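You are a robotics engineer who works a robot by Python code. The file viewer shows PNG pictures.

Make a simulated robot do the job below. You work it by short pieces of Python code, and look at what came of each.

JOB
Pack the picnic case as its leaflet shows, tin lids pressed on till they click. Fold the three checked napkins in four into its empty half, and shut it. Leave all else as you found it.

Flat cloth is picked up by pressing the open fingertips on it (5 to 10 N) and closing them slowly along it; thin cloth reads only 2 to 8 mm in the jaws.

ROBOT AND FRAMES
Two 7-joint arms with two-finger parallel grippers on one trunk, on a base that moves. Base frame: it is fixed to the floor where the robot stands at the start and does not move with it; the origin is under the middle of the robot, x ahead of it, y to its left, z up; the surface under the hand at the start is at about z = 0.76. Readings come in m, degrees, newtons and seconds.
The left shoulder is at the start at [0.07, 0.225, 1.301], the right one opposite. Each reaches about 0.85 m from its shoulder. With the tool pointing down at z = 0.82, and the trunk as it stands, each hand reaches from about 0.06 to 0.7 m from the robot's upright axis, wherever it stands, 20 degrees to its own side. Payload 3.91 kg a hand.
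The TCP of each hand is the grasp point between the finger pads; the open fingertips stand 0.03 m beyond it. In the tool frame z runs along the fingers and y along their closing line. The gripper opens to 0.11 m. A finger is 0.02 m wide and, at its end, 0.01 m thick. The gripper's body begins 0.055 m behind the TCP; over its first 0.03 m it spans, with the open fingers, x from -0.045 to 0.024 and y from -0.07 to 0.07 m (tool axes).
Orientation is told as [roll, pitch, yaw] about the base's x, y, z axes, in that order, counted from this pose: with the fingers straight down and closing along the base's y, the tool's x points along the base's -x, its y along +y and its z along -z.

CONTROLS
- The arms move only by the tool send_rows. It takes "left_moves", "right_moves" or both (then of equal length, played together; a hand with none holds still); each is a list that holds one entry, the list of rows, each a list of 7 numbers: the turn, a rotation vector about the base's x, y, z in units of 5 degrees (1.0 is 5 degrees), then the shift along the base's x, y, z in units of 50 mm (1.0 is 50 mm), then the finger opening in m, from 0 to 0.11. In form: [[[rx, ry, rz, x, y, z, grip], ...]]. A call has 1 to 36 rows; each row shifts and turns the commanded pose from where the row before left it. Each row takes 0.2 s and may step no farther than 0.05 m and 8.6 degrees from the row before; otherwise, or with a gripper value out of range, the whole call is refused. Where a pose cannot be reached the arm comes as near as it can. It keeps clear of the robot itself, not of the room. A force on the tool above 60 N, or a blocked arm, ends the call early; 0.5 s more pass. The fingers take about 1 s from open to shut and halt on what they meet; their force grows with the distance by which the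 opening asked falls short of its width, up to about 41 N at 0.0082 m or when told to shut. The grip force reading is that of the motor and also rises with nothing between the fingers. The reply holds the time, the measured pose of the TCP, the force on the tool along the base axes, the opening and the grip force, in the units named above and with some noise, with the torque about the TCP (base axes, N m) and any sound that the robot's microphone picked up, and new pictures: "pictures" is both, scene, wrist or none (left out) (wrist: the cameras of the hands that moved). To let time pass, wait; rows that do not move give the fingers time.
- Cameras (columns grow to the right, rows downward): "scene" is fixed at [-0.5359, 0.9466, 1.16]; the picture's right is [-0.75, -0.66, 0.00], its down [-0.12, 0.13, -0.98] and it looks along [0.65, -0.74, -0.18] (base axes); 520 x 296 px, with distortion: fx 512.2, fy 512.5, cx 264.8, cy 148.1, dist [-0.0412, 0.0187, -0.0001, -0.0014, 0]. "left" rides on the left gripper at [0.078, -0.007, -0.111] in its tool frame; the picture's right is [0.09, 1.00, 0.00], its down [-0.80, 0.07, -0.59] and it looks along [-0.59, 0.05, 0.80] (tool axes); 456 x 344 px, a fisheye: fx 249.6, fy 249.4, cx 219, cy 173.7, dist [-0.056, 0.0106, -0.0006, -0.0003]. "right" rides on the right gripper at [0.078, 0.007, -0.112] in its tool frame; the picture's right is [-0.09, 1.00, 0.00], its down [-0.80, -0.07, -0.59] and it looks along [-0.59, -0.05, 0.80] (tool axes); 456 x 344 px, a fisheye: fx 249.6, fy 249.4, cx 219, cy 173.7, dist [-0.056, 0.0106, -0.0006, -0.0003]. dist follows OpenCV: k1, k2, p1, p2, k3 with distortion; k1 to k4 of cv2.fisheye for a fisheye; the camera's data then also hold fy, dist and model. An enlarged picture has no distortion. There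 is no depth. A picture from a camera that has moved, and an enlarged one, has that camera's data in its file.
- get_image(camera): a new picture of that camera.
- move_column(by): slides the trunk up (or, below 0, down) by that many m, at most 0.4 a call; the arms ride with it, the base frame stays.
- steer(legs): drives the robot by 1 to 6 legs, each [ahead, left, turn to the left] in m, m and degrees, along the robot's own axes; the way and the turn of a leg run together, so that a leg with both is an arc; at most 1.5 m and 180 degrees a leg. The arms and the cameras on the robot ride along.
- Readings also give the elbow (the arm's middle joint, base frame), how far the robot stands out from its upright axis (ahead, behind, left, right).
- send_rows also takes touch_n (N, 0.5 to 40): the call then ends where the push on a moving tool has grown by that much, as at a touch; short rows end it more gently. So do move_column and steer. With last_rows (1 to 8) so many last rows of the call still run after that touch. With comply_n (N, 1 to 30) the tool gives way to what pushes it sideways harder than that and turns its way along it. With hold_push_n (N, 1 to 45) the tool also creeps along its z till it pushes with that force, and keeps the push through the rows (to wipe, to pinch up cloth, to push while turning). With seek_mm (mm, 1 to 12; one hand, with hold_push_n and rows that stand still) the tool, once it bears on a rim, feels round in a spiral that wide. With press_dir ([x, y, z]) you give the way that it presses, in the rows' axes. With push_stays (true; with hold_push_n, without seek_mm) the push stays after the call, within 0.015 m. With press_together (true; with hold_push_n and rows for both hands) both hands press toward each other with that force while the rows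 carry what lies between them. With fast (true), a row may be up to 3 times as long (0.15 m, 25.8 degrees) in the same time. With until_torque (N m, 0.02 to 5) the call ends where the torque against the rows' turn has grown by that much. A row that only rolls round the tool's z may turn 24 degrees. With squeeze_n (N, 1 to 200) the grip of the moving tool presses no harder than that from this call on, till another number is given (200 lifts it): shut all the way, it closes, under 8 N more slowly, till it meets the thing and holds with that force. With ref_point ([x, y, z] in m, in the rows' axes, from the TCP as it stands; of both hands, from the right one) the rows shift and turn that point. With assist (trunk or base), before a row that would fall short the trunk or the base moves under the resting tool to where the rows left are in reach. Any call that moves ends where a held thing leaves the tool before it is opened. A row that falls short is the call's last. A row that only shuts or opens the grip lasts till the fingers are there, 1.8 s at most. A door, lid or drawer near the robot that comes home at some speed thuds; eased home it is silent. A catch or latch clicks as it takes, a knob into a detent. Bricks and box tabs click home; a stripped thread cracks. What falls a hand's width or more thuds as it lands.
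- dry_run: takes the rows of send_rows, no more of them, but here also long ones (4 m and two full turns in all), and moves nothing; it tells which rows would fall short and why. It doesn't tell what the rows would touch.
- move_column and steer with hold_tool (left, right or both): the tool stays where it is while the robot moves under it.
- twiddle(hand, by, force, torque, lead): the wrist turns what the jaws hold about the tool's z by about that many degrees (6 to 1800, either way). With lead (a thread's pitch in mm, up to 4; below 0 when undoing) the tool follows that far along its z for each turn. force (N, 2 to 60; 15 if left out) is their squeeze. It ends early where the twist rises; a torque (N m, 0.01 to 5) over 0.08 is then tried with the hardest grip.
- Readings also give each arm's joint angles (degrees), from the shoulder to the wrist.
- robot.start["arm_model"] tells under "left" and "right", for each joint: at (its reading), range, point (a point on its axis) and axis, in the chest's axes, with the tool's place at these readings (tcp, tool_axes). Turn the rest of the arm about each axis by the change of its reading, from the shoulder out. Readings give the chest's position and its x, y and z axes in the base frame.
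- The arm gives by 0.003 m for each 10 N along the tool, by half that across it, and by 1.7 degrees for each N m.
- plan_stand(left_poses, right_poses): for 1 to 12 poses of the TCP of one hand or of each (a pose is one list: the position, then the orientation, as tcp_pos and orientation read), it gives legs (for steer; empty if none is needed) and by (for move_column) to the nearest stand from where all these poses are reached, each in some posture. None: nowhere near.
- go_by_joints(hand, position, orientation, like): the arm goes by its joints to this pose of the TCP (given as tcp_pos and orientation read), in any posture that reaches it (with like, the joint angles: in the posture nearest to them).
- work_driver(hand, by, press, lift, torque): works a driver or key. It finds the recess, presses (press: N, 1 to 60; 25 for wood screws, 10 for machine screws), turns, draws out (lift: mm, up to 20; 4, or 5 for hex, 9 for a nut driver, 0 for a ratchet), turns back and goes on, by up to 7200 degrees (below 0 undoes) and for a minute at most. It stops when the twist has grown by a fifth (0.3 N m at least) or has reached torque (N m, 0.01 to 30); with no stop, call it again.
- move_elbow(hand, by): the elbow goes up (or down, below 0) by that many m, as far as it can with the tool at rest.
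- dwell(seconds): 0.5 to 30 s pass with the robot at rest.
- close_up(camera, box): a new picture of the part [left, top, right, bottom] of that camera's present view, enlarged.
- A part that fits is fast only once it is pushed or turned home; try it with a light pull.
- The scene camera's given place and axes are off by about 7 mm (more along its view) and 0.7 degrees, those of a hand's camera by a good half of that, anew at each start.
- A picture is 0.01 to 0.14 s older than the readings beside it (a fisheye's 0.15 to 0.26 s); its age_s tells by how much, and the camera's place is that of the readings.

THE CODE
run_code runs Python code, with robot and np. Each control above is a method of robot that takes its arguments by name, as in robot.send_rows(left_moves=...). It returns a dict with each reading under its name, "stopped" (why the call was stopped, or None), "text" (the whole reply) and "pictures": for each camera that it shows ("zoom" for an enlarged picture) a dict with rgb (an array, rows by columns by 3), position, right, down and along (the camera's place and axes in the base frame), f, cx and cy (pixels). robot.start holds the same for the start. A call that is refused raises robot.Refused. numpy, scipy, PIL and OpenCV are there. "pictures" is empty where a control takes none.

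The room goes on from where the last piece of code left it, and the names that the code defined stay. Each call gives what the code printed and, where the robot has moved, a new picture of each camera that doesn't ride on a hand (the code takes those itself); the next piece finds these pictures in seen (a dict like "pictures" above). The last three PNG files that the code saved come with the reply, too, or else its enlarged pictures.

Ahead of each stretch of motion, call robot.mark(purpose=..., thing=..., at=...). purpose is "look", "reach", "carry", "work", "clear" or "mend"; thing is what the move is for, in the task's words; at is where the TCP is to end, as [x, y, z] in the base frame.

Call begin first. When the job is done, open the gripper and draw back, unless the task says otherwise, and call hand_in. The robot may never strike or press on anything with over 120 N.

Request:
begin()

```text
The code runs in /workdir/runs/start0.
clock: 0.0
left_tcp_pos: [0.6335, 0.0224, 0.971]
left_orientation: [0.0, 0.1, 0.0]
left_wrist_force: [0.0, 0.0, 0.0]
left_ft_torque: [0.0, 0.0, 0.0]
left_opening: 0.11
left_grasp_force: 0.2
left_joint angles: [46.5, -14.6, -12.4, 52.6, -4.2, -100.7, 23.0]
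left_elbow: [0.293, 0.145, 1.116]
right_tcp_pos: [0.3389, -0.3845, 0.9736]
right_orientation: [0.0, 0.0, 0.0]
right_wrist_force: [0.0, 0.0, 0.0]
right_ft_torque: [0.0, 0.0, 0.0]
right_opening: 0.11
right_grasp_force: 0.1
right_joint angles: [-23.5, 94.4, 8.2, 122.0, -74.6, -4.8, 122.7]
right_elbow: [0.099, -0.524, 1.317]
trunk travel left (down, up): [-0.796, 0.144]
robot x, y, heading: [0.0001, -0.0035, 0.1]
stands out: [0.68, 0.26, 0.29, 0.6]
chest position: [0.005, -0.0027, 1.3007]
chest axes: [[1.0, 0.0, -0.0039], [0.0, 1.0, 0.0021], [0.0039, -0.0021, 1.0]]
at 0 s; pictures: scene
```

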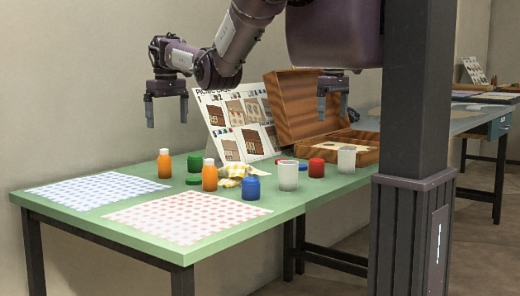

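```python
from PIL import Image
import cv2
def save(p,name,scale=1):
    im=Image.fromarray(np.asarray(p['rgb']).astype(np.uint8))
    if scale!=1: im=im.resize((int(im.width*scale),int(im.height*scale)),Image.LANCZOS)
    im.save(name)
print(robot.start.keys())
l=robot.get_image(camera='left'); r=robot.get_image(camera='right')
print(l['text']); print({k:v for k,v in l['pictures']['left'].items() if k!='rgb'})
L0=l['pictures']['left'];R0=r['pictures']['right']
save(L0,'l0.png',2); save(R0,'r0.png',2)
z=robot.close_up(camera='scene',box=[185,75,295,175])
print(z['text'])
print({k:v for k,v in z['pictures']['zoom'].items() if k!='rgb'}, z['pictures']['zoom']['rgb'].shape)
save(z['pictures']['zoom'],'z0.png')
```

```text
dict_keys(['stopped', 'text', 'clock', 'left_tcp_pos', 'left_orientation', 'left_wrist_force', 'left_ft_torque', 'left_opening', 'left_grasp_force', 'left_joint angles', 'left_elbow', 'right_tcp_pos', 'right_orientation', 'right_wrist_force', 'right_ft_torque', 'right_opening', 'right_grasp_force', 'right_joint angles', 'right_elbow', 'trunk travel left (down, up)', 'robot x, y, heading', 'stands out', 'chest position', 'chest axes', 'pictures', 'arm_model'])
taken
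{'position': array([0.5561, 0.0152, 1.0817]), 'right': array([-0.0868,  0.9963,  0.0013]), 'down': array([0.8012, 0.069 , 0.5942]), 'along': array([ 0.5919,  0.0526, -0.8043]), 'f': 249.6, 'cx': 219.0, 'cy': 173.7, 'fy': 249.4, 'dist': array([-0.056 ,  0.0106, -0.0006, -0.0003]), 'model': 'fisheye', 'age_s': 0.218}
2.95 times; it has an f, cx and cy of its own
{'position': array([-0.5359,  0.9466,  1.16  ]), 'right': array([-0.7507, -0.6606,  0.    ]), 'down': array([-0.1176,  0.1337, -0.984 ]), 'along': array([ 0.65  , -0.7387, -0.1781]), 'f': 1512.3, 'cx': 333.2, 'cy': 215.8, 'age_s': 0.047} (295, 520, 3)
at 0 s; pictures: l0.png, r0.png, z0.png
```

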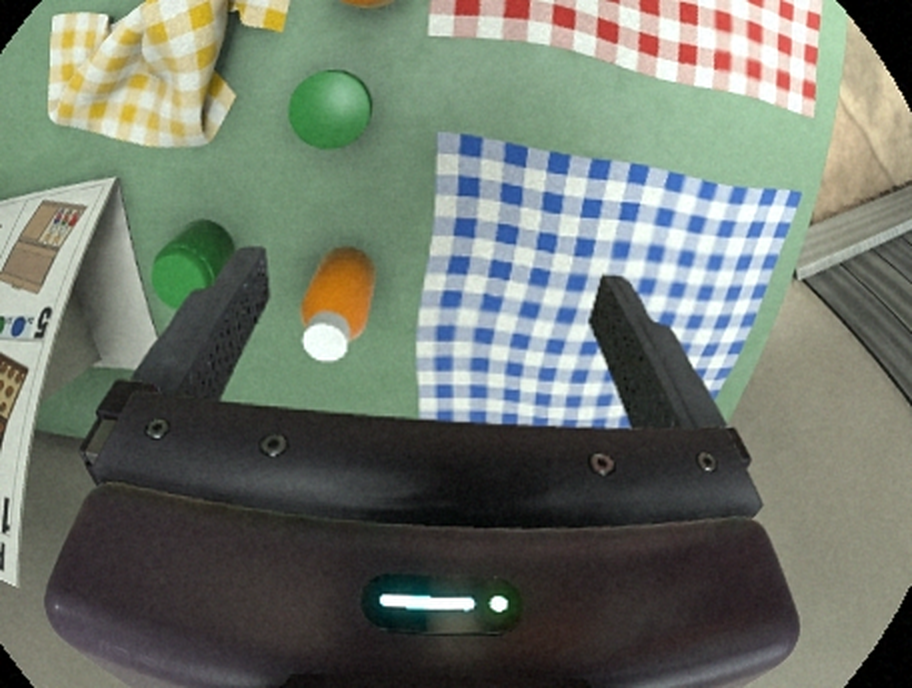

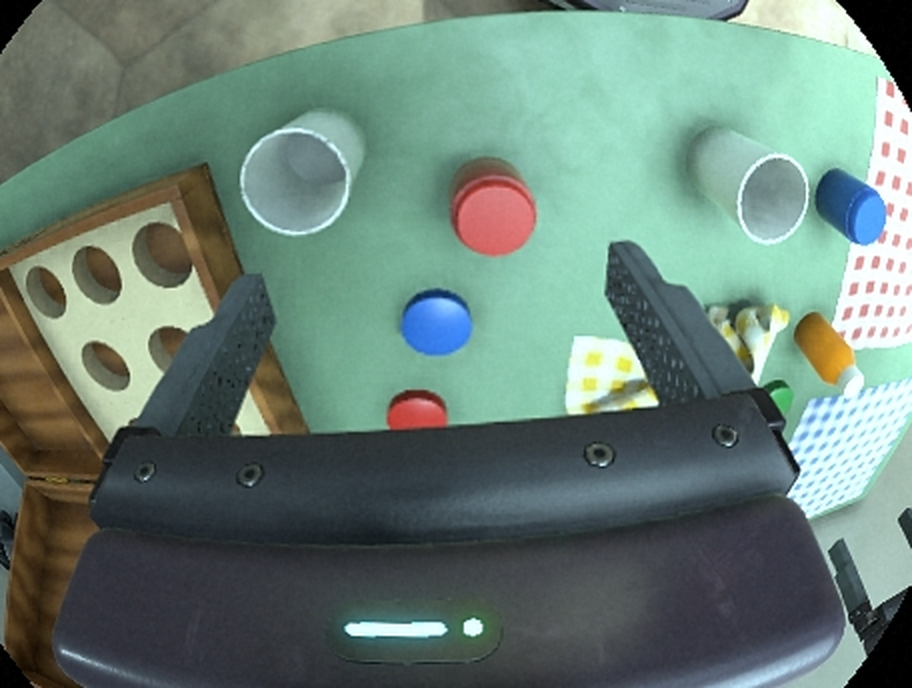

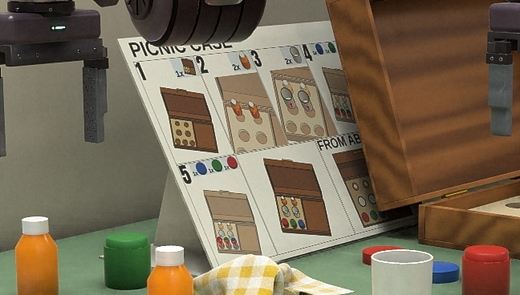

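```python
def zoom(cam,box,name,scale=1):
    z=robot.close_up(camera=cam,box=box)
    p=z['pictures']['zoom']
    save(p,name,scale); print(z['text'].split('\n')[0], p['rgb'].shape)
    return p
zoom('scene',[195,83,280,131],'z1.png',2)
zoom('scene',[200,120,285,168],'z2.png',2)
zoom('scene',[260,60,400,175],'z3.png',2)
```

```text
6.11 times; it has an f, cx and cy of its own (295, 520, 3)
6.12 times; it has an f, cx and cy of its own (295, 520, 3)
2.56 times; it has an f, cx and cy of its own (295, 520, 3)
at 0 s; pictures: z1.png, z2.png, z3.png
```

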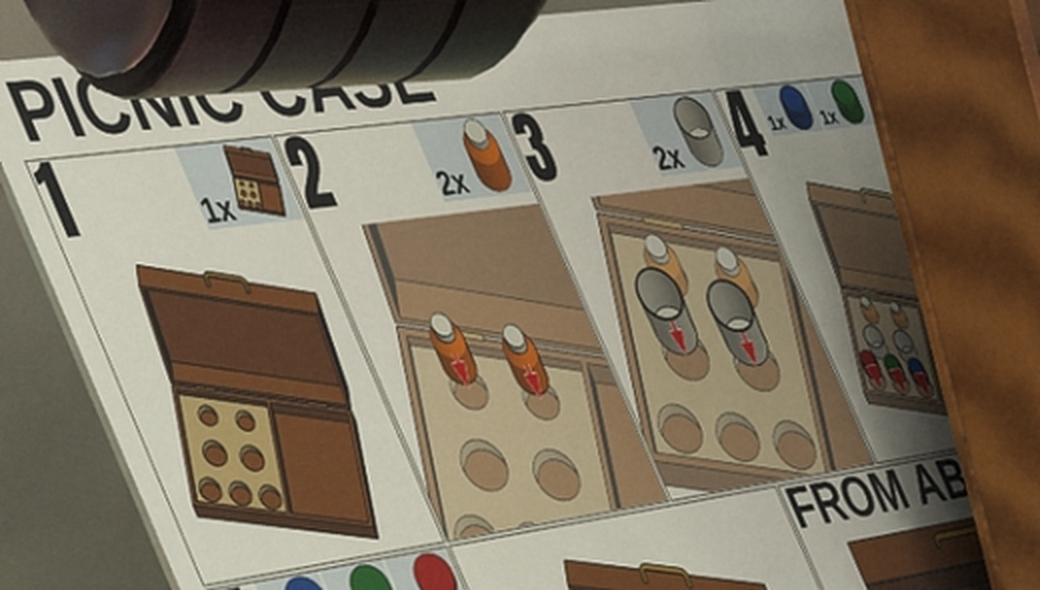

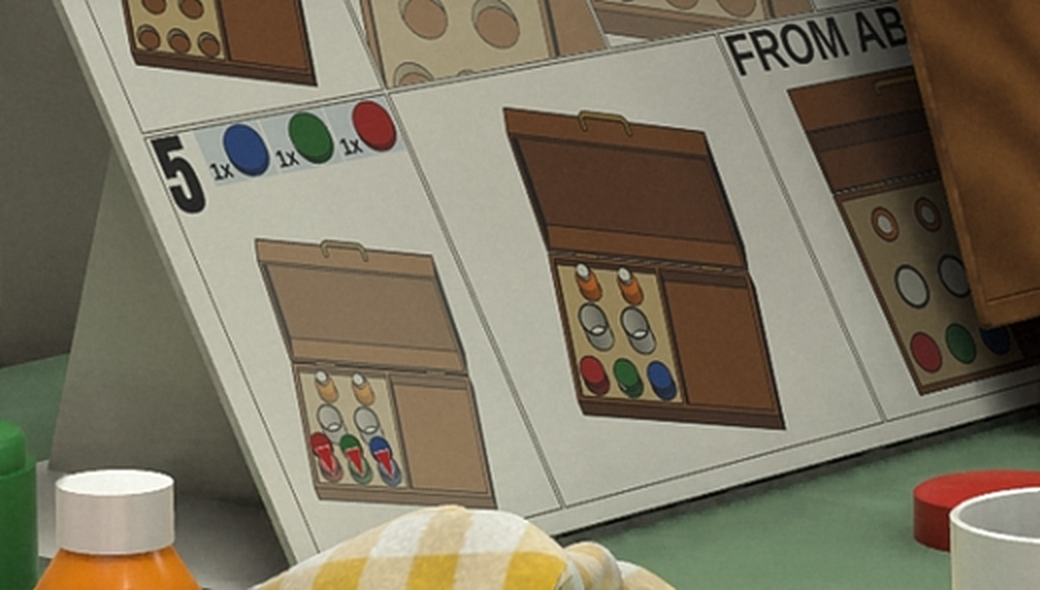

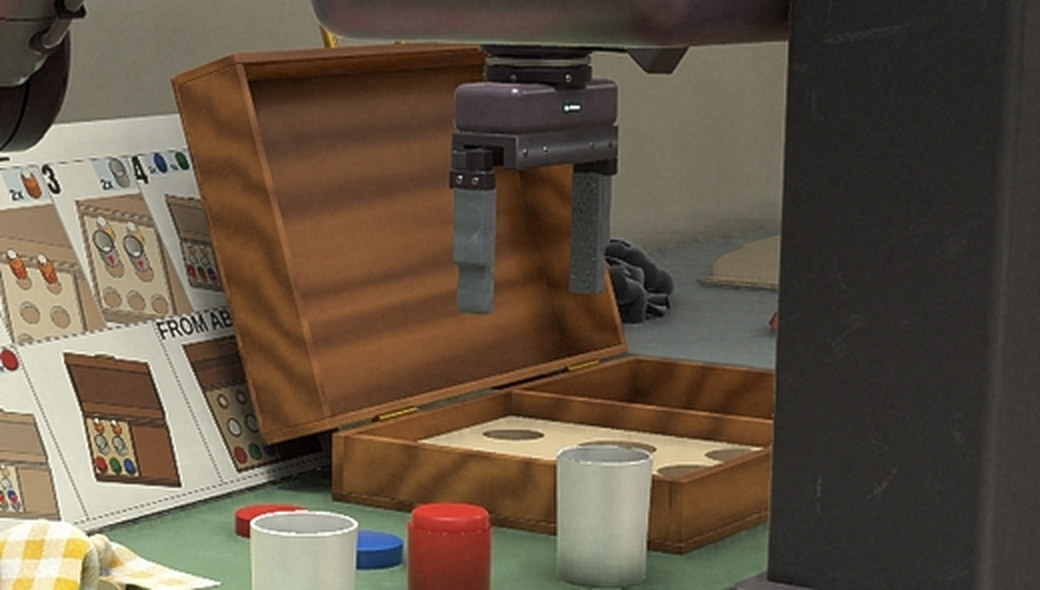

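```python
def ray(p,u,v):
    f=p['f'];fy=p.get('fy',f)
    x=(u-p['cx'])/f;y=(v-p['cy'])/fy
    d=p.get('dist',None)
    if d is not None and len(d)>0:
        K=np.eye(3)
        pts=np.array([[[x,y]]],dtype=np.float64)
        if p.get('model')=='fisheye':
            rd=np.hypot(x,y); th=rd
            for i in range(20):
                th=rd/(1+d[0]*th**2+d[1]*th**4+d[2]*th**6+d[3]*th**8)
            if rd<1e-9: c=np.array([0,0,1.])
            else: c=np.array([np.sin(th)*x/rd,np.sin(th)*y/rd,np.cos(th)])
            w=c[0]*np.array(p['right'])+c[1]*np.array(p['down'])+c[2]*np.array(p['along'])
            return w/np.linalg.norm(w)
        else:
            x,y=cv2.undistortPoints(pts,K,np.array(d,dtype=np.float64))[0,0]
    w=x*np.array(p['right'])+y*np.array(p['down'])+np.array(p['along'])
    return w/np.linalg.norm(w)
def onz(p,u,v,z):
    w=ray(p,u,v);o=np.array(p['position']);t=(z-o[2])/w[2];return o+t*w
def proj(p,P):
    P=np.atleast_2d(np.array(P,dtype=float))-np.array(p['position'])
    c=np.stack([P@np.array(p['right']),P@np.array(p['down']),P@np.array(p['along'])],1)
    f=p['f'];fy=p.get('fy',f);d=p.get('dist',None)
    if d is not None and len(d)>0 and p.get('model')=='fisheye':
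        r=np.hypot(c[:,0],c[:,1])+1e-12;th=np.arctan2(r,c[:,2])
        rd=th*(1+d[0]*th**2+d[1]*th**4+d[2]*th**6+d[3]*th**8)
        x=c[:,0]/r*rd;y=c[:,1]/r*rd
    else:
        x=c[:,0]/c[:,2];y=c[:,1]/c[:,2]
        if d is not None and len(d)>0:
            r2=x*x+y*y;k=1+d[0]*r2+d[1]*r2*r2+d[4]*r2**3
            x,y=x*k+2*d[2]*x*y+d[3]*(r2+2*x*x), y*k+d[2]*(r2+2*y*y)+2*d[3]*x*y
    return np.stack([x*f+p['cx'],y*fy+p['cy']],1)
def tri(obs):
    A=np.zeros((3,3));b=np.zeros(3)
    for p,u,v in obs:
        w=ray(p,u,v);o=np.array(p['position']);M=np.eye(3)-np.outer(w,w);A+=M;b+=M@o
    X=np.linalg.solve(A,b)
    res=[np.linalg.norm((np.eye(3)-np.outer(ray(p,u,v),ray(p,u,v)))@(X-np.array(p['position']))) for p,u,v in obs]
    return X,np.round(res,4)
np.set_printoptions(precision=4,suppress=True)
S0=robot.start['pictures']['scene']
za=zoom('scene',[145,140,275,210],'z1.png',2)
zb=zoom('scene',[255,130,385,205],'z2.png',2)
zc=zoom('scene',[5,150,285,270],'z3.png',2)
```

```text
4.00 times; it has an f, cx and cy of its own (295, 520, 3)
3.93 times; it has an f, cx and cy of its own (295, 520, 3)
1.84 times; it has an f, cx and cy of its own (295, 520, 3)
at 0 s; pictures: z1.png, z2.png, z3.png
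```

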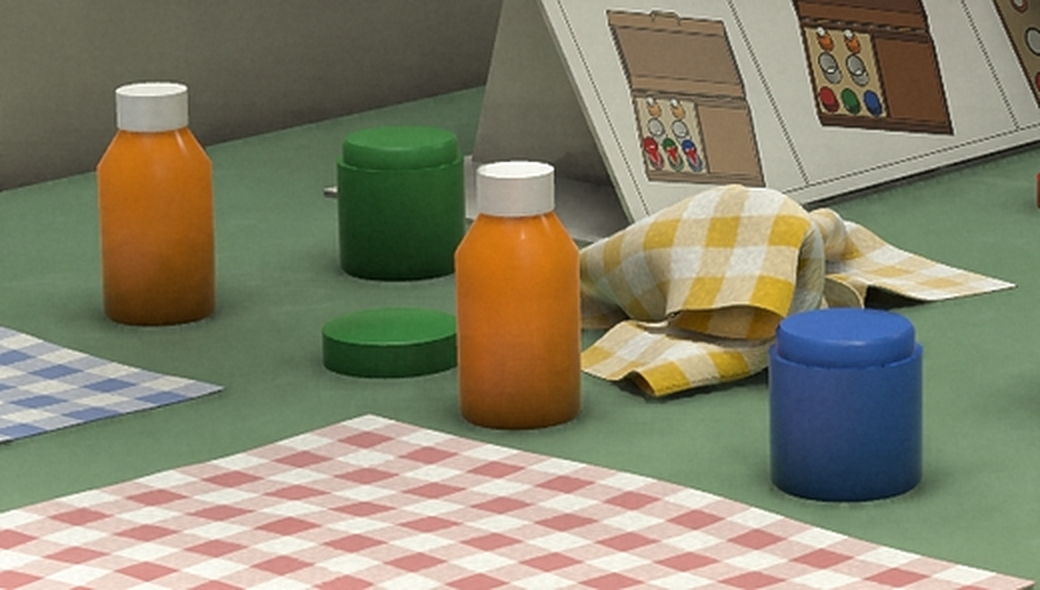

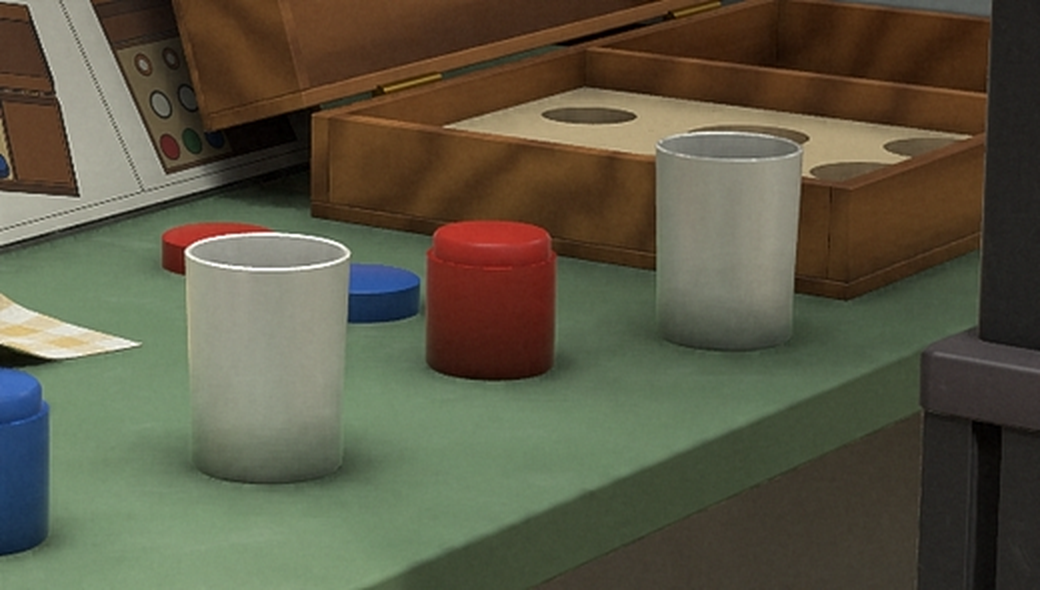

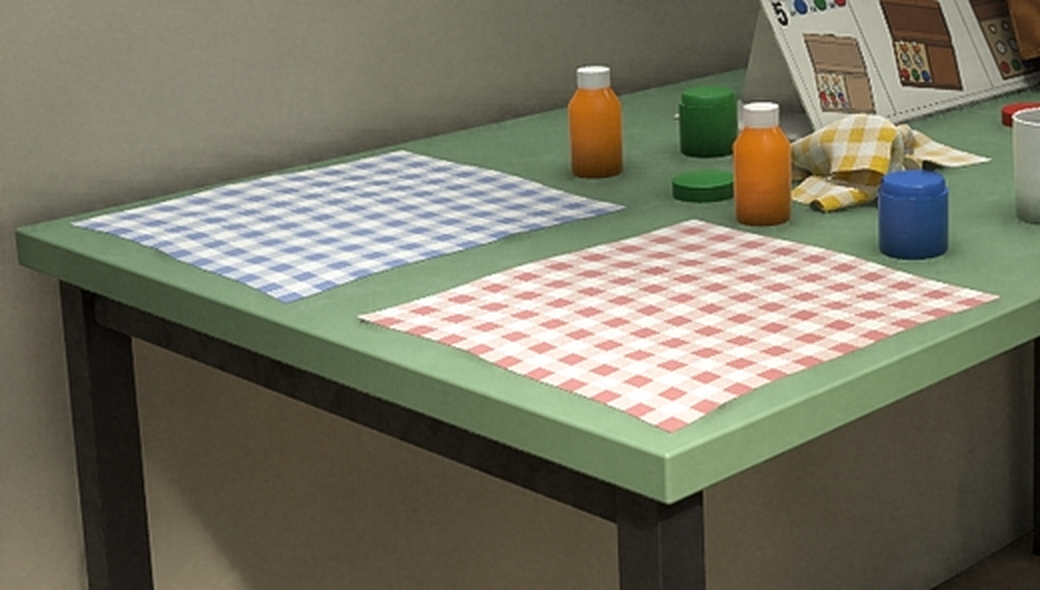

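```python
def h(u): return (u+0.5)/2-0.5
def o2(p,u,v,z): return onz(p,h(u),h(v),z)
def t2(obs): return tri([(p,h(u),h(v)) for p,u,v in obs])
print('bottle A cap',t2([(za,152,90),(L0,325,342)]))
print('bottle B cap',t2([(za,516,169),(R0,851,381)]))
print('green tin top',t2([(za,401,137),(L0,184,277)]))
print('green lid top',t2([(za,394,327),(L0,330,112)]))
print('blue tin top',t2([(za,846,325),(R0,866,217)]))
print('red tin top',t2([(zb,491,234),(R0,494,217)]))
print('cup1 top',t2([(zb,268,251),(R0,773,198)]))
print('cup2 top',t2([(zb,729,146),(R0,296,181)]))
print('blue lid',t2([(zb,361,277),(R0,437,325)]))
print('red lid',t2([(zb,222,233),(R0,417,415)]))
print('blue napkin near right',t2([(zc,626,207),(L0,438,132)]))
print('blue napkin near left',t2([(zc,287,303),(L0,801,192)]))
print('red napkin far right',t2([(zc,693,220),(L0,429,36)]))
print('red napkin far left',t2([(zc,358,318),(L0,815,116)]))
for n,(u,v) in dict(b_nr=(626,207),b_nl=(287,303),b_fl=(72,223),b_fr=(402,150),r_fr=(693,220),r_fl=(358,318),r_nl=(671,432),r_nr=(998,296),t_nl=(668,455),t_fl=(17,228)).items():
    print(n,o2(zc,u,v,0.76))
print('case corner nl top',t2([(zb,850,186),(R0,207,164)]))
for n,(u,v) in dict(nl=(846,297),fl=(312,215),edge1=(400,570),edge2=(920,357)).items(): print(n,o2(zb,u,v,0.76))
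```

```text
bottle A cap (array([ 0.7213, -0.0244,  0.871 ]), array([0.0105, 0.0105]))
bottle B cap (array([ 0.5152, -0.022 ,  0.8573]), array([0.0154, 0.0154]))
green tin top (array([ 0.6939, -0.1197,  0.8455]), array([0.0052, 0.0052]))
green lid top (array([ 0.6072, -0.039 ,  0.7957]), array([0.0049, 0.0049]))
blue tin top (array([ 0.3715, -0.0423,  0.8232]), array([0.0142, 0.0142]))
red tin top (array([ 0.373 , -0.3496,  0.8332]), array([0.0127, 0.0127]))
cup1 top (array([ 0.3529, -0.1797,  0.853 ]), array([0.0127, 0.0127]))
cup2 top (array([ 0.3269, -0.4446,  0.8657]), array([0.0085, 0.0085]))
blue lid (array([ 0.469 , -0.39  ,  0.7937]), array([0.0132, 0.0132]))
red lid (array([ 0.5632, -0.4145,  0.7924]), array([0.0168, 0.0168]))
blue napkin near right (array([0.622 , 0.0269, 0.7816]), array([0.0083, 0.0083]))
blue napkin near left (array([0.6126, 0.3238, 0.7689]), array([0.0101, 0.0101]))
red napkin far right (array([0.5594, 0.0144, 0.7806]), array([0.0057, 0.0057]))
red napkin far left (array([0.5447, 0.3121, 0.7717]), array([0.0084, 0.0084]))
b_nr [ 0.6974 -0.0219  0.76  ]
b_nl [0.6636 0.3051 0.76  ]
b_fl [0.9953 0.3092 0.76  ]
b_fr [ 1.0295 -0.0176  0.76  ]
r_fr [ 0.6225 -0.0314  0.76  ]
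r_fl [0.5956 0.2905 0.76  ]
r_nl [0.2707 0.2862 0.76  ]
r_nr [ 0.2994 -0.0374  0.76  ]
t_nl [0.245  0.3098 0.76  ]
t_fl [1.0129 0.3454 0.76  ]
case corner nl top (array([ 0.3092, -0.5018,  0.8442]), array([0.0037, 0.0037]))
nl [ 0.3975 -0.6449  0.76  ]
fl [ 0.7016 -0.6343  0.76  ]
edge1 [ 0.2834 -0.1523  0.76  ]
edge2 [ 0.311  -0.5612  0.76  ]
at 0 s; pictures: none, as the robot has not moved
```

```python
import json
am=robot.start['arm_model']
print(am.keys())
for k in am: print(k, am[k])
zr1=zoom('right',[0,60,170,260],'z1.png',2)
print({k:v for k,v in zr1.items() if k!='rgb'})
zl1=zoom('left',[10,0,150,90],'z2.png',2)
zr2=zoom('right',[270,130,410,230],'z3.png',2)
```

```text
dict_keys(['left', 'right'])
left {'at': [46.45, -14.55, -12.37, 52.62, -4.16, -100.66, 23.05], 'range': [[-66.0, 170.0], [-23.0, 147.0], [-147.0, 147.0], [2.0, 144.0], [-84.0, 84.0], [-115.0, 115.0], [-172.0, 172.0]], 'point': [[0.065, 0.1577, 0.0001], [0.065, 0.2277, 0.0], [0.1284, 0.205, -0.0598], [0.2888, 0.1478, -0.1842], [0.5571, 0.056, -0.1492], [0.6248, 0.0272, -0.1348], [0.6252, 0.027, -0.1898]], 'axis': [[0.0, -1.0, 0.0021], [0.6861, 0.0015, 0.7275], [-0.7041, 0.2527, 0.6636], [-0.3255, -0.9454, 0.0146], [-0.1764, 0.0759, 0.9814], [-0.3921, -0.9199, 0.0007], [-0.0063, 0.0034, 1.0]], 'slides': [False, False, False, False, False, False, False], 'tcp': [0.626, 0.0265, -0.3248], 'tool_axes': [[-1.0, 0.0006, -0.0063], [0.0007, 1.0, -0.0034], [0.0063, -0.0034, -1.0]]}
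right {'at': [-23.54, 94.44, 8.21, 122.02, -74.64, -4.76, 122.66], 'range': [[-66.0, 170.0], [-23.0, 147.0], [-147.0, 147.0], [2.0, 144.0], [-84.0, 84.0], [-115.0, 115.0], [-172.0, 172.0]], 'point': [[0.065, -0.1522, 0.0008], [0.065, -0.2222, 0.0009], [0.0677, -0.312, 0.0075], [0.0935, -0.5211, 0.0177], [0.3329, -0.3847, -0.058], [0.33, -0.3797, -0.1328], [0.3304, -0.3799, -0.1878]], 'axis': [[0.0, -1.0, 0.0021], [-0.9183, 0.0008, 0.3959], [0.0307, -0.9968, 0.0733], [0.2596, 0.0787, 0.9625], [0.5378, -0.8396, -0.0764], [0.8422, 0.5391, 0.0039], [0.0069, -0.0035, -1.0]], 'slides': [False, False, False, False, False, False, False], 'tcp': [0.3313, -0.3804, -0.3228], 'tool_axes': [[-1.0, 0.0007, -0.0069], [0.0008, 1.0, -0.0035], [0.0069, -0.0035, -1.0]]}
1.36 times; it has an f, cx and cy of its own (456, 456, 3)
{'position': array([ 0.2607, -0.3774,  1.0843]), 'right': array([0.0892, 0.9961, 0.0012]), 'down': array([ 0.8007, -0.0726,  0.5947]), 'along': array([ 0.5924, -0.0521, -0.804 ]), 'f': 339.7, 'cx': 518.6, 'cy': 266.7, 'age_s': 0.183}
0.99 times; it has an f, cx and cy of its own (456, 456, 3)
2.20 times; it has an f, cx and cy of its own (456, 456, 3)
at 0 s; pictures: z1.png, z2.png, z3.png
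```

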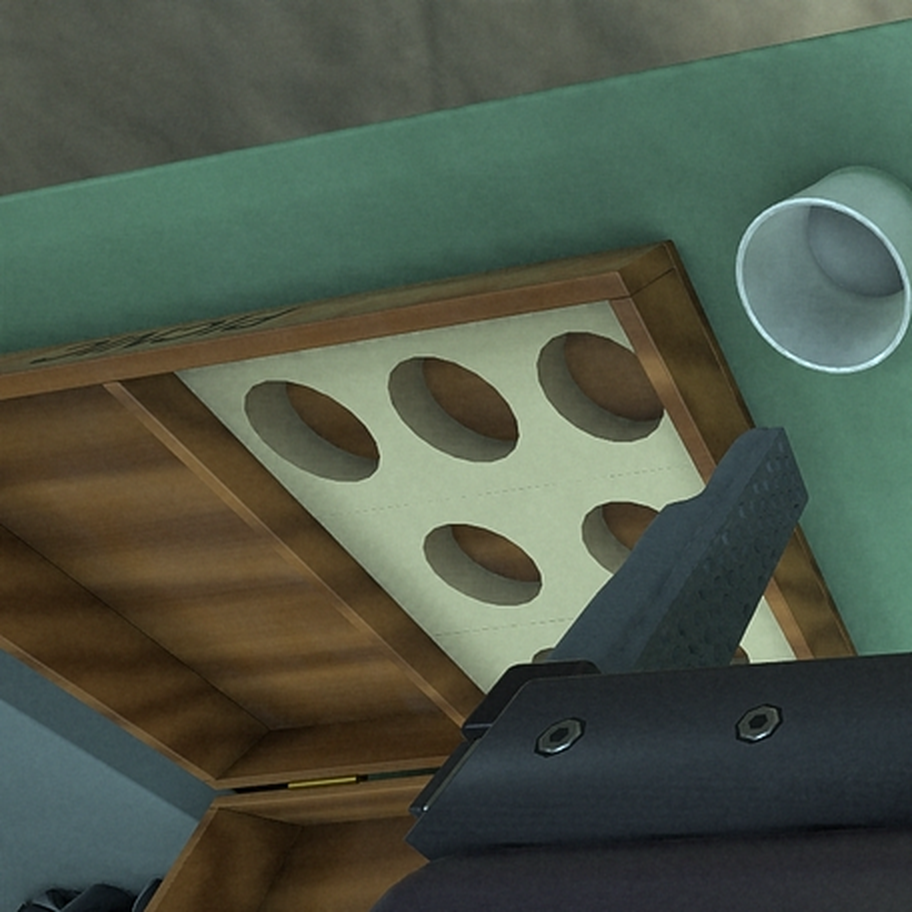

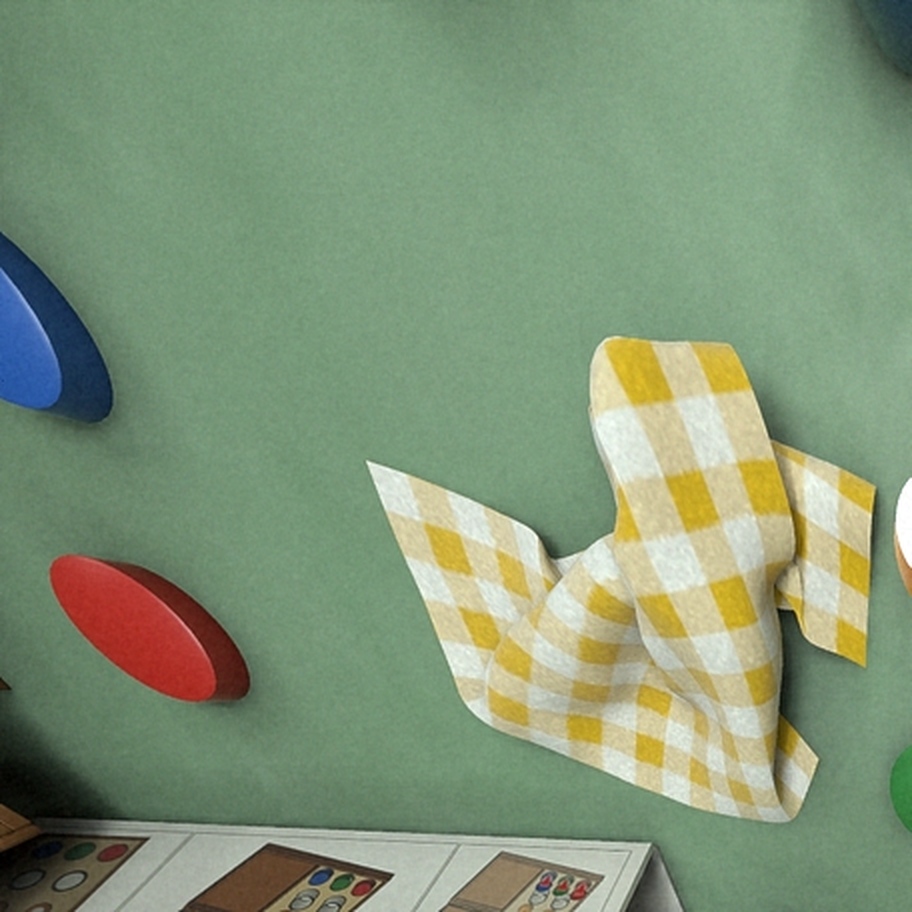

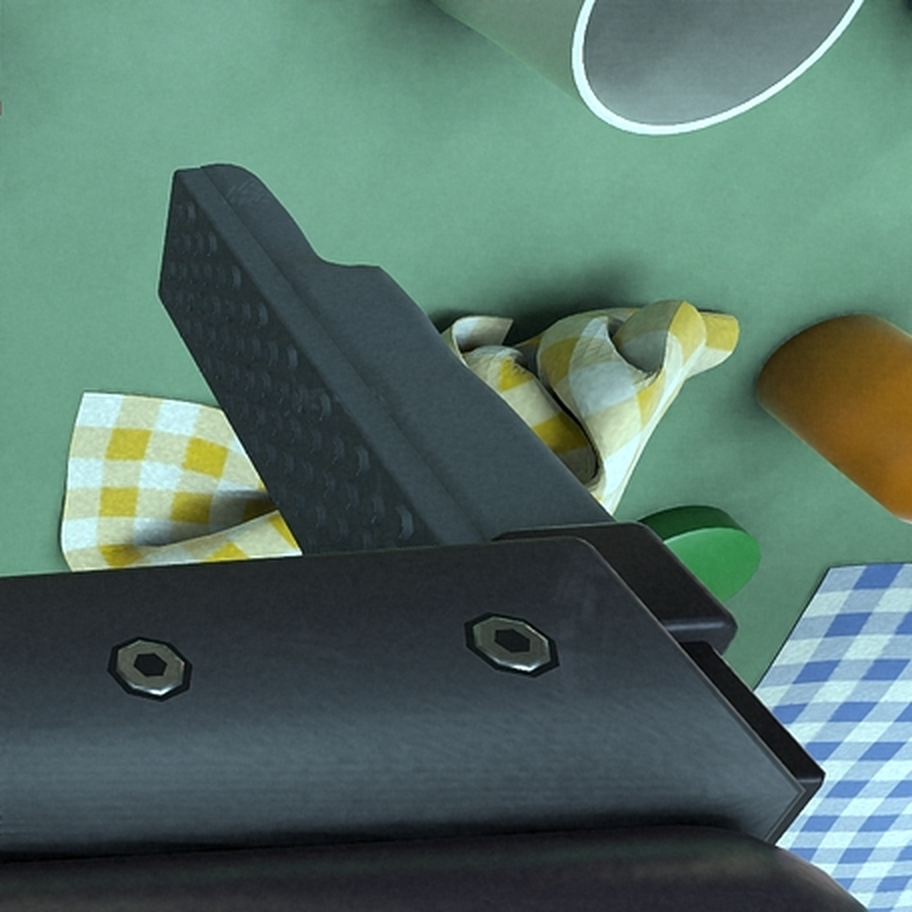

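```python
from PIL import ImageDraw
from scipy.spatial.transform import Rotation as Rot
def cam_now(cam):
    return robot.get_image(camera=cam)['pictures'][cam]
def zat(cam,P,half,base=None):
    p=base if base is not None else cam_now(cam)
    u,v=proj(p,P)[0]
    H,W=p['rgb'].shape[:2]
    hw=half; hh=half*(295/520 if cam=='scene' else 1)
    l=max(0,min(W-2*hw,u-hw));t=max(0,min(H-2*hh,v-hh))
    z=robot.close_up(camera=cam,box=[int(l),int(t),int(l+2*hw),int(t+2*hh)])['pictures']['zoom']
    z['cam']=cam
    return z
def crop_tile(p,P,rad=30,scale=5,label='',mark=True):
    u,v=proj(p,P)[0];u=int(round(u));v=int(round(v))
    im=Image.fromarray(p['rgb']).crop((u-rad,v-rad,u+rad,v+rad)).resize((2*rad*scale,2*rad*scale),Image.BICUBIC)
    d=ImageDraw.Draw(im)
    for k in range(-rad,rad):
        if (u+k)%10==0: 
            x=(k+rad+0.5)*scale; d.line([(x,0),(x,8)],fill=(255,0,255)); d.text((x-8,9),str(u+k),fill=(255,0,255))
        if (v+k)%10==0:
            y=(k+rad+0.5)*scale; d.line([(0,y),(8,y)],fill=(255,0,255)); d.text((9,y-5),str(v+k),fill=(255,0,255))
    d.text((5,2*rad*scale-14),label,fill=(255,255,0))
    return im
def montage(ims,name,cols):
    w=max(i.width for i in ims);hh=max(i.height for i in ims)
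    M=Image.new('RGB',(w*cols,hh*((len(ims)+cols-1)//cols)))
    for k,i in enumerate(ims): M.paste(i,((k%cols)*w,(k//cols)*hh))
    M.save(name)
sl=zat('scene',[0.6335,0.022,0.97],43,S0); sr=zat('scene',[0.339,-0.3845,0.975],43,S0)
def draw_pts(p,pts,name=None,scale=2,col=(255,0,0),lines=None):
    im=Image.fromarray(p['rgb']).resize((p['rgb'].shape[1]*scale,p['rgb'].shape[0]*scale),Image.LANCZOS)
    d=ImageDraw.Draw(im)
    if pts is not None and len(pts):
        for u,v in proj(p,pts):
            x=(u+.5)*scale-.5;y=(v+.5)*scale-.5
            d.ellipse([x-1.5,y-1.5,x+1.5,y+1.5],fill=col)
    if lines:
        for L in lines:
            q=(proj(p,L)+.5)*scale-.5
            d.line([tuple(a) for a in q],fill=col)
    if name: im.save(name)
    return im
R_DOWN=np.diag([-1.,1,-1])
def Rof(o): return Rot.from_euler('xyz',o,degrees=True).as_matrix()@R_DOWN
def tips(st,hand):
    R=Rof(st[hand+'_orientation']);t=np.array(st[hand+'_tcp_pos']);w=st[hand+'_opening']/2
    return np.array([t+R@np.array([sx*0.01,sy*(w+e),0.03]) for sx in(-1,1) for sy in(-1,1) for e in (0,0.01)])
st=robot.start
montage([draw_pts(sl,tips(st,'left')),draw_pts(sr,tips(st,'right'))],'z1.png',1)
fl=[zat('left',tips(st,'left')[k],35,L0) for k in (0,2)]
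fr=[zat('right',tips(st,'right')[k],35,R0) for k in (0,2)]
montage([draw_pts(p,tips(st,'left'),scale=1) for p in fl]+[draw_pts(p,tips(st,'right'),scale=1) for p in fr],'z2.png',2)
```

```text
at 0 s; pictures: z1.png, z2.png
```

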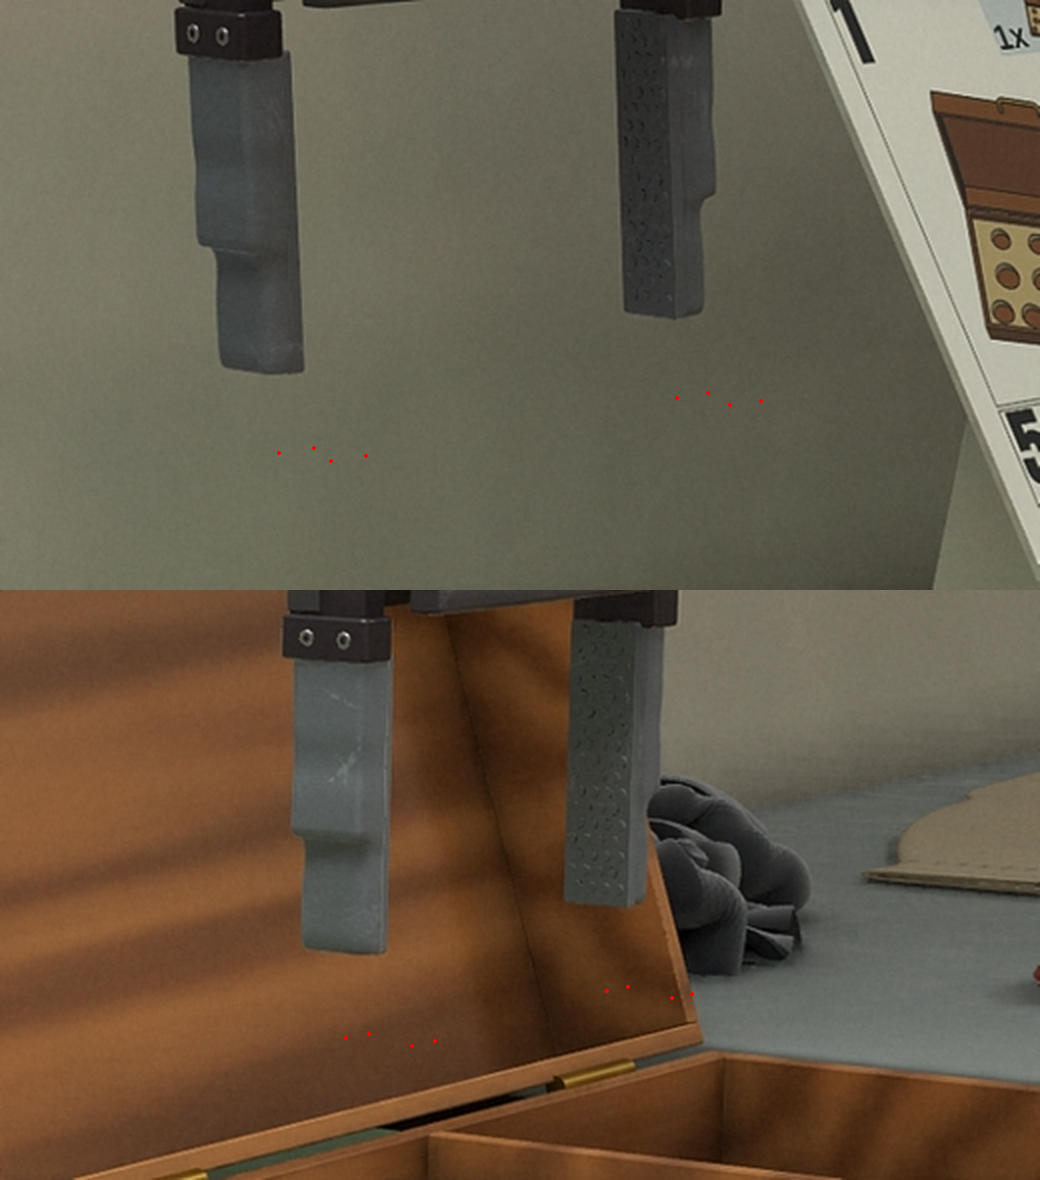

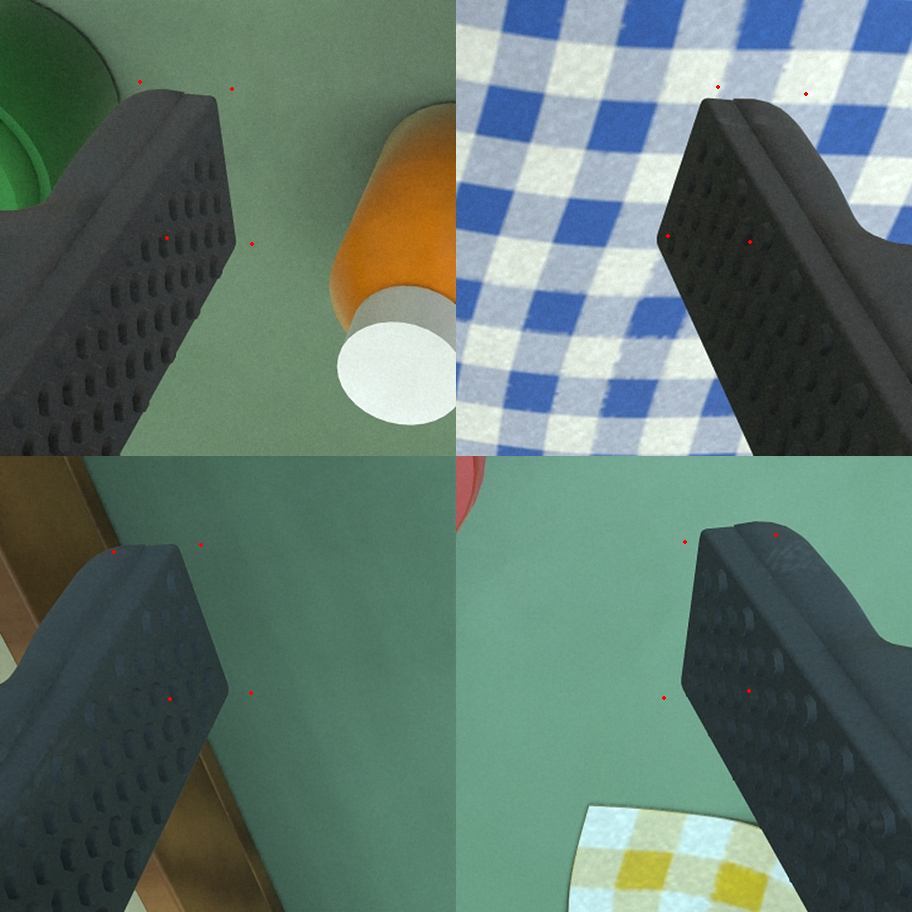

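```python
def zpix(cam,u,v,half):
    H,W=(296,520) if cam=='scene' else (344,456)
    hw=half; hh=half*(295/520 if cam=='scene' else 1)
    l=max(0,min(W-2*hw,u-hw));t=max(0,min(H-2*hh,v-hh))
    z=robot.close_up(camera=cam,box=[int(l),int(t),int(l+2*hw),int(t+2*hh)])['pictures']['zoom']
    z['cam']=cam
    return z
def tile_uv(p,u,v,rad=30,scale=4,label=''):
    u=int(round(u));v=int(round(v))
    im=Image.fromarray(p['rgb']).crop((u-rad,v-rad,u+rad,v+rad)).resize((2*rad*scale,2*rad*scale),Image.BICUBIC)
    d=ImageDraw.Draw(im); d.text((3,3),label,fill=(255,0,255))
    return im,(u-rad,v-rad,scale)
for p,c in ((L0,'left'),(R0,'right'),(S0,'scene'),(za,'scene'),(zb,'scene'),(zc,'scene'),(sl,'scene'),(sr,'scene'),(zr1,'right'),(zl1,'left'),(zr2,'right')): p['cam']=c
feat=[('b_nr',zc,626,207),('b_nl',zc,287,303),('r_fr',zc,693,220),('r_fl',zc,358,318),('r_nr',zc,998,296),('y_c',za,1015,286),
('b_nr',L0,438,132),('b_nl',L0,801,192),('r_fr',L0,429,36),('r_fl',L0,815,116),('y_c',L0,52,14),
('b_nr',R0,808,398),('r_fr',R0,838,348),('r_nr',R0,878,78),('y_c',R0,574,337),('case_nl',R0,180,188),('case_nl',zb,850,187),('case_nlb',R0,207,164),('case_nlb',zb,846,297),('b_fr',zc,402,150)]
tiles=[];TI=[]
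for n,p,u,v in feat:
    P=p['position']+ray(p,h(u),h(v))
    base={'scene':S0,'left':L0,'right':R0}[p['cam']]
    uu,vv=proj(base,P)[0]
    z=zpix(p['cam'],uu,vv,43 if p['cam']=='scene' else 20)
    u2,v2=proj(z,P)[0]
    im,info=tile_uv(z,u2,v2,40,3,f"{len(TI)} {n} {p['cam']}")
    tiles.append(im);TI.append((n,z,info))
montage(tiles,'z1.png',5)
```

```text
at 0 s; pictures: z1.png
```

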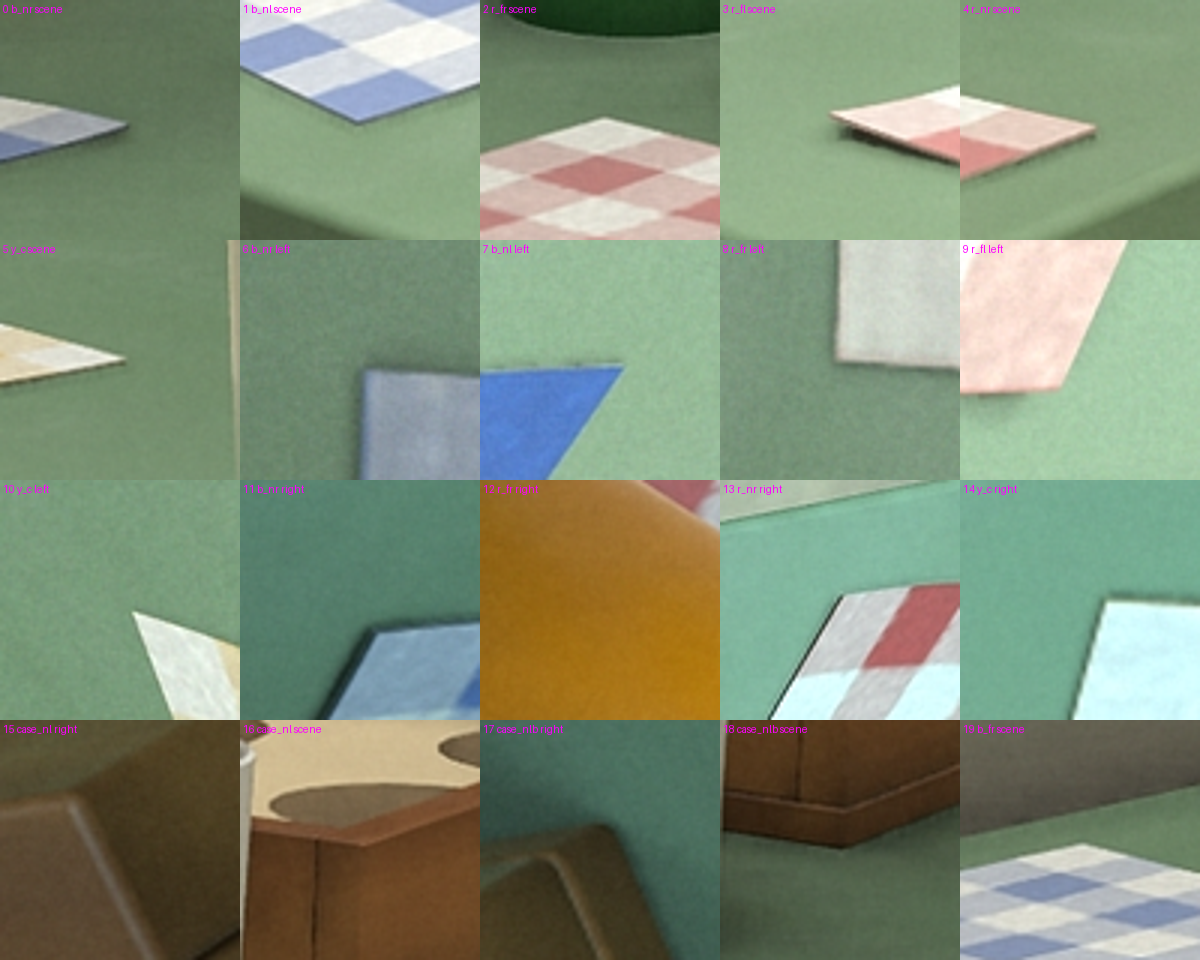

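```python
from scipy.optimize import least_squares
clicks={0:(130,125),1:(358,123),2:(604,118),3:(831,114),4:(1096,129),5:(126,359),6:(366,370),7:(625,366),8:(838,360),9:(1061,389),10:(133,611),11:(375,631),13:(843,596),14:(1106,600),15:(78,795),16:(363,845),17:(611,824),18:(843,849),19:(1082,844)}
OBS=[]  # (pic,name or xyz,u,v,sigma_px)
def add_clicks(TI,clicks,cols,size,sig=1.5):
    for k,(x,y) in clicks.items():
        n,z,(u0,v0,s)=TI[k]
        x-= (k%cols)*size; y-=(k//cols)*size
        OBS.append((z,n,u0+(x+.5)/s-.5,v0+(y+.5)/s-.5,sig))
add_clicks(TI,clicks,5,240)
# finger inner-tip corners: (pic, state, hand, sx, sy, u, v)
FOBS=[]
def fpt(st,hand,sx,sy,g,dz=0,wx=0.0095):
    R=Rof(st[hand+'_orientation']);t=np.array(st[hand+'_tcp_pos']);w=st[hand+'_opening']/2
    return t+R@np.array([sx*wx,sy*(w+g),0.03+dz])
for p in fl: p['cam']='left'
for p in fr: p['cam']='right'
FOBS+=[(sl,st,'left',1,1,h(304),h(371),2),(sl,st,'left',-1,-1,h(625),h(311),2),(sl,st,'left',1,-1,h(675),h(319),2),
       (sr,st,'right',1,1,h(386),h(951-590),2),(sr,st,'right',-1,-1,h(564),h(901-590),2),(sr,st,'right',1,-1,h(630),h(908-590),2),
       (fl[0],st,'left',1,-1,217,95,3),(fl[0],st,'left',-1,-1,236,243,3),(fl[1],st,'left',1,1,702-456,98,3),(fl[1],st,'left',-1,1,657-456,240,3),
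       (fr[0],st,'right',1,-1,179,544-456,3),(fr[0],st,'right',-1,-1,229,690-456,3),(fr[1],st,'right',1,1,701-456,529-456,3),(fr[1],st,'right',-1,1,681-456,683-456,3)]
CAL={c:np.zeros(6) for c in('scene','left','right')}
def corr(p,cal=None):
    c=(cal or CAL)[p['cam']]
    R=np.stack([p['right'],p['down'],p['along']],1)
    U,_,Vt=np.linalg.svd(R);R=U@Vt
    R2=R@Rot.from_rotvec(c[:3]).as_matrix()
    q=dict(p);q['position']=np.array(p['position'])+R@c[3:]
    q['right'],q['down'],q['along']=R2[:,0],R2[:,1],R2[:,2]
    return q
ONTABLE={'b_nr':0.001,'b_nl':0.001,'r_fr':0.001,'r_nr':0.001,'b_fr':0.001,'case_nlb':0.0}
PTS={}
def bundle(verbose=True):
    global CAL,ZT,GF
    names=sorted({o[1] for o in OBS})
    X0=[]
    for n in names:
        ob=[(corr(o[0]),o[2],o[3]) for o in OBS if o[1]==n]
        if n in PTS: X0.append(PTS[n])
        elif len(ob)>1: X0.append(tri(ob)[0])
        else: X0.append(onz(*ob[0],0.76))
    x0=np.concatenate([CAL['scene'],CAL['left'],CAL['right'],[0.76,0,0],np.ravel(X0)])
    def res(x,split=False):
        cal={'scene':x[:6],'left':x[6:12],'right':x[12:18]};zt,g,dz=x[18:21];X=dict(zip(names,x[21:].reshape(-1,3)))
        r=[];r1=[];r2=[]
        cache={}
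        for p,n,u,v,s in OBS:
            if id(p) not in cache: cache[id(p)]=corr(p,cal)
            e=proj(cache[id(p)],X[n])[0]-[u,v]
            # pose noise: 0.4 mm
            d=np.linalg.norm(X[n]-p['position']); s2=np.hypot(s,0.0004/d*p['f']) if p['cam']!='scene' else s
            r1.append(e/s2)
        for p,s_,hand,sx,sy,u,v,s in FOBS:
            r2.append((proj(corr(p,cal),fpt(s_,hand,sx,sy,g,dz))[0]-[u,v])/s)
        r=[np.ravel(r1),np.ravel(r2),x[:3]/np.radians(.5),x[3:6]/[.005,.005,.01]]
        for k in(6,12): r+=[x[k:k+3]/np.radians(.3),x[k+3:k+6]/.003]
        r+=[[(zt-.76)/.01,g/.001,dz/.001],[(X[n][2]-zt-e)/.001 for n,e in ONTABLE.items() if n in X]]
        if split: return r1,r2
        return np.concatenate(r)
    s=least_squares(res,x0,loss='soft_l1',f_scale=2,x_scale=0.001)
    x=s.x;CAL={'scene':x[:6],'left':x[6:12],'right':x[12:18]};ZT=x[18];GF=x[19:21]
    PTS.update(dict(zip(names,x[21:].reshape(-1,3))))
    C=np.linalg.pinv(s.jac.T@s.jac);sd=np.sqrt(np.diag(C))
    if verbose:
        for i,c in enumerate(CAL): print(c,np.degrees(CAL[c][:3]).round(2),(CAL[c][3:]*1000).round(1),'sd',np.degrees(sd[6*i:6*i+3]).round(2),(sd[6*i+3:6*i+6]*1000).round(1))
        print('zt',ZT,sd[18],'g,dz',GF)
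        r1,r2=res(x,True)
        print('big',[(o[1],o[0]['cam'],r.round(1)) for o,r in zip(OBS,r1) if np.abs(r).max()>2]);print(np.round(r2,1).tolist())
        for n in names: print(n,PTS[n])
bundle()
```

```text
scene [-0.83  0.43  0.14] [ 0.5 -0.7  7. ] sd [0.14 0.14 0.08] [3.8 3.8 2.3]
left [ 0.17  0.08 -0.21] [ 1.5  0.2 -1.5] sd [0.23 0.19 0.1 ] [0.6 0.8 1.1]
right [-0.16 -0.1   0.43] [ 0.5 -0.   4.5] sd [0.17 0.13 0.11] [0.5 0.7 1.1]
zt 0.7596250855327364 0.0012004869345063798 g,dz [ 0.0006 -0.0002]
big []
[[0.2, 0.1], [-0.0, 0.1], [0.1, -0.1], [0.1, 0.1], [0.3, -0.2], [-0.9, -0.4], [-0.2, 0.5], [0.1, -0.0], [0.3, 0.1], [-0.2, -0.5], [-0.2, -0.1], [0.3, -0.6], [0.0, 0.4], [0.0, -0.0]]
b_fr [0.9249 0.0303 0.7606]
b_nl [0.6051 0.3247 0.7603]
b_nr [0.6195 0.0225 0.7609]
case_nl [ 0.3228 -0.5444  0.8094]
case_nlb [ 0.3229 -0.5447  0.7599]
r_fl [0.5393 0.3127 0.7625]
r_fr [0.554  0.0106 0.7606]
r_nr [0.2503 0.0025 0.7604]
y_c [ 0.5008 -0.2864  0.7605]
at 0 s; pictures: none, as the robot has not moved
```

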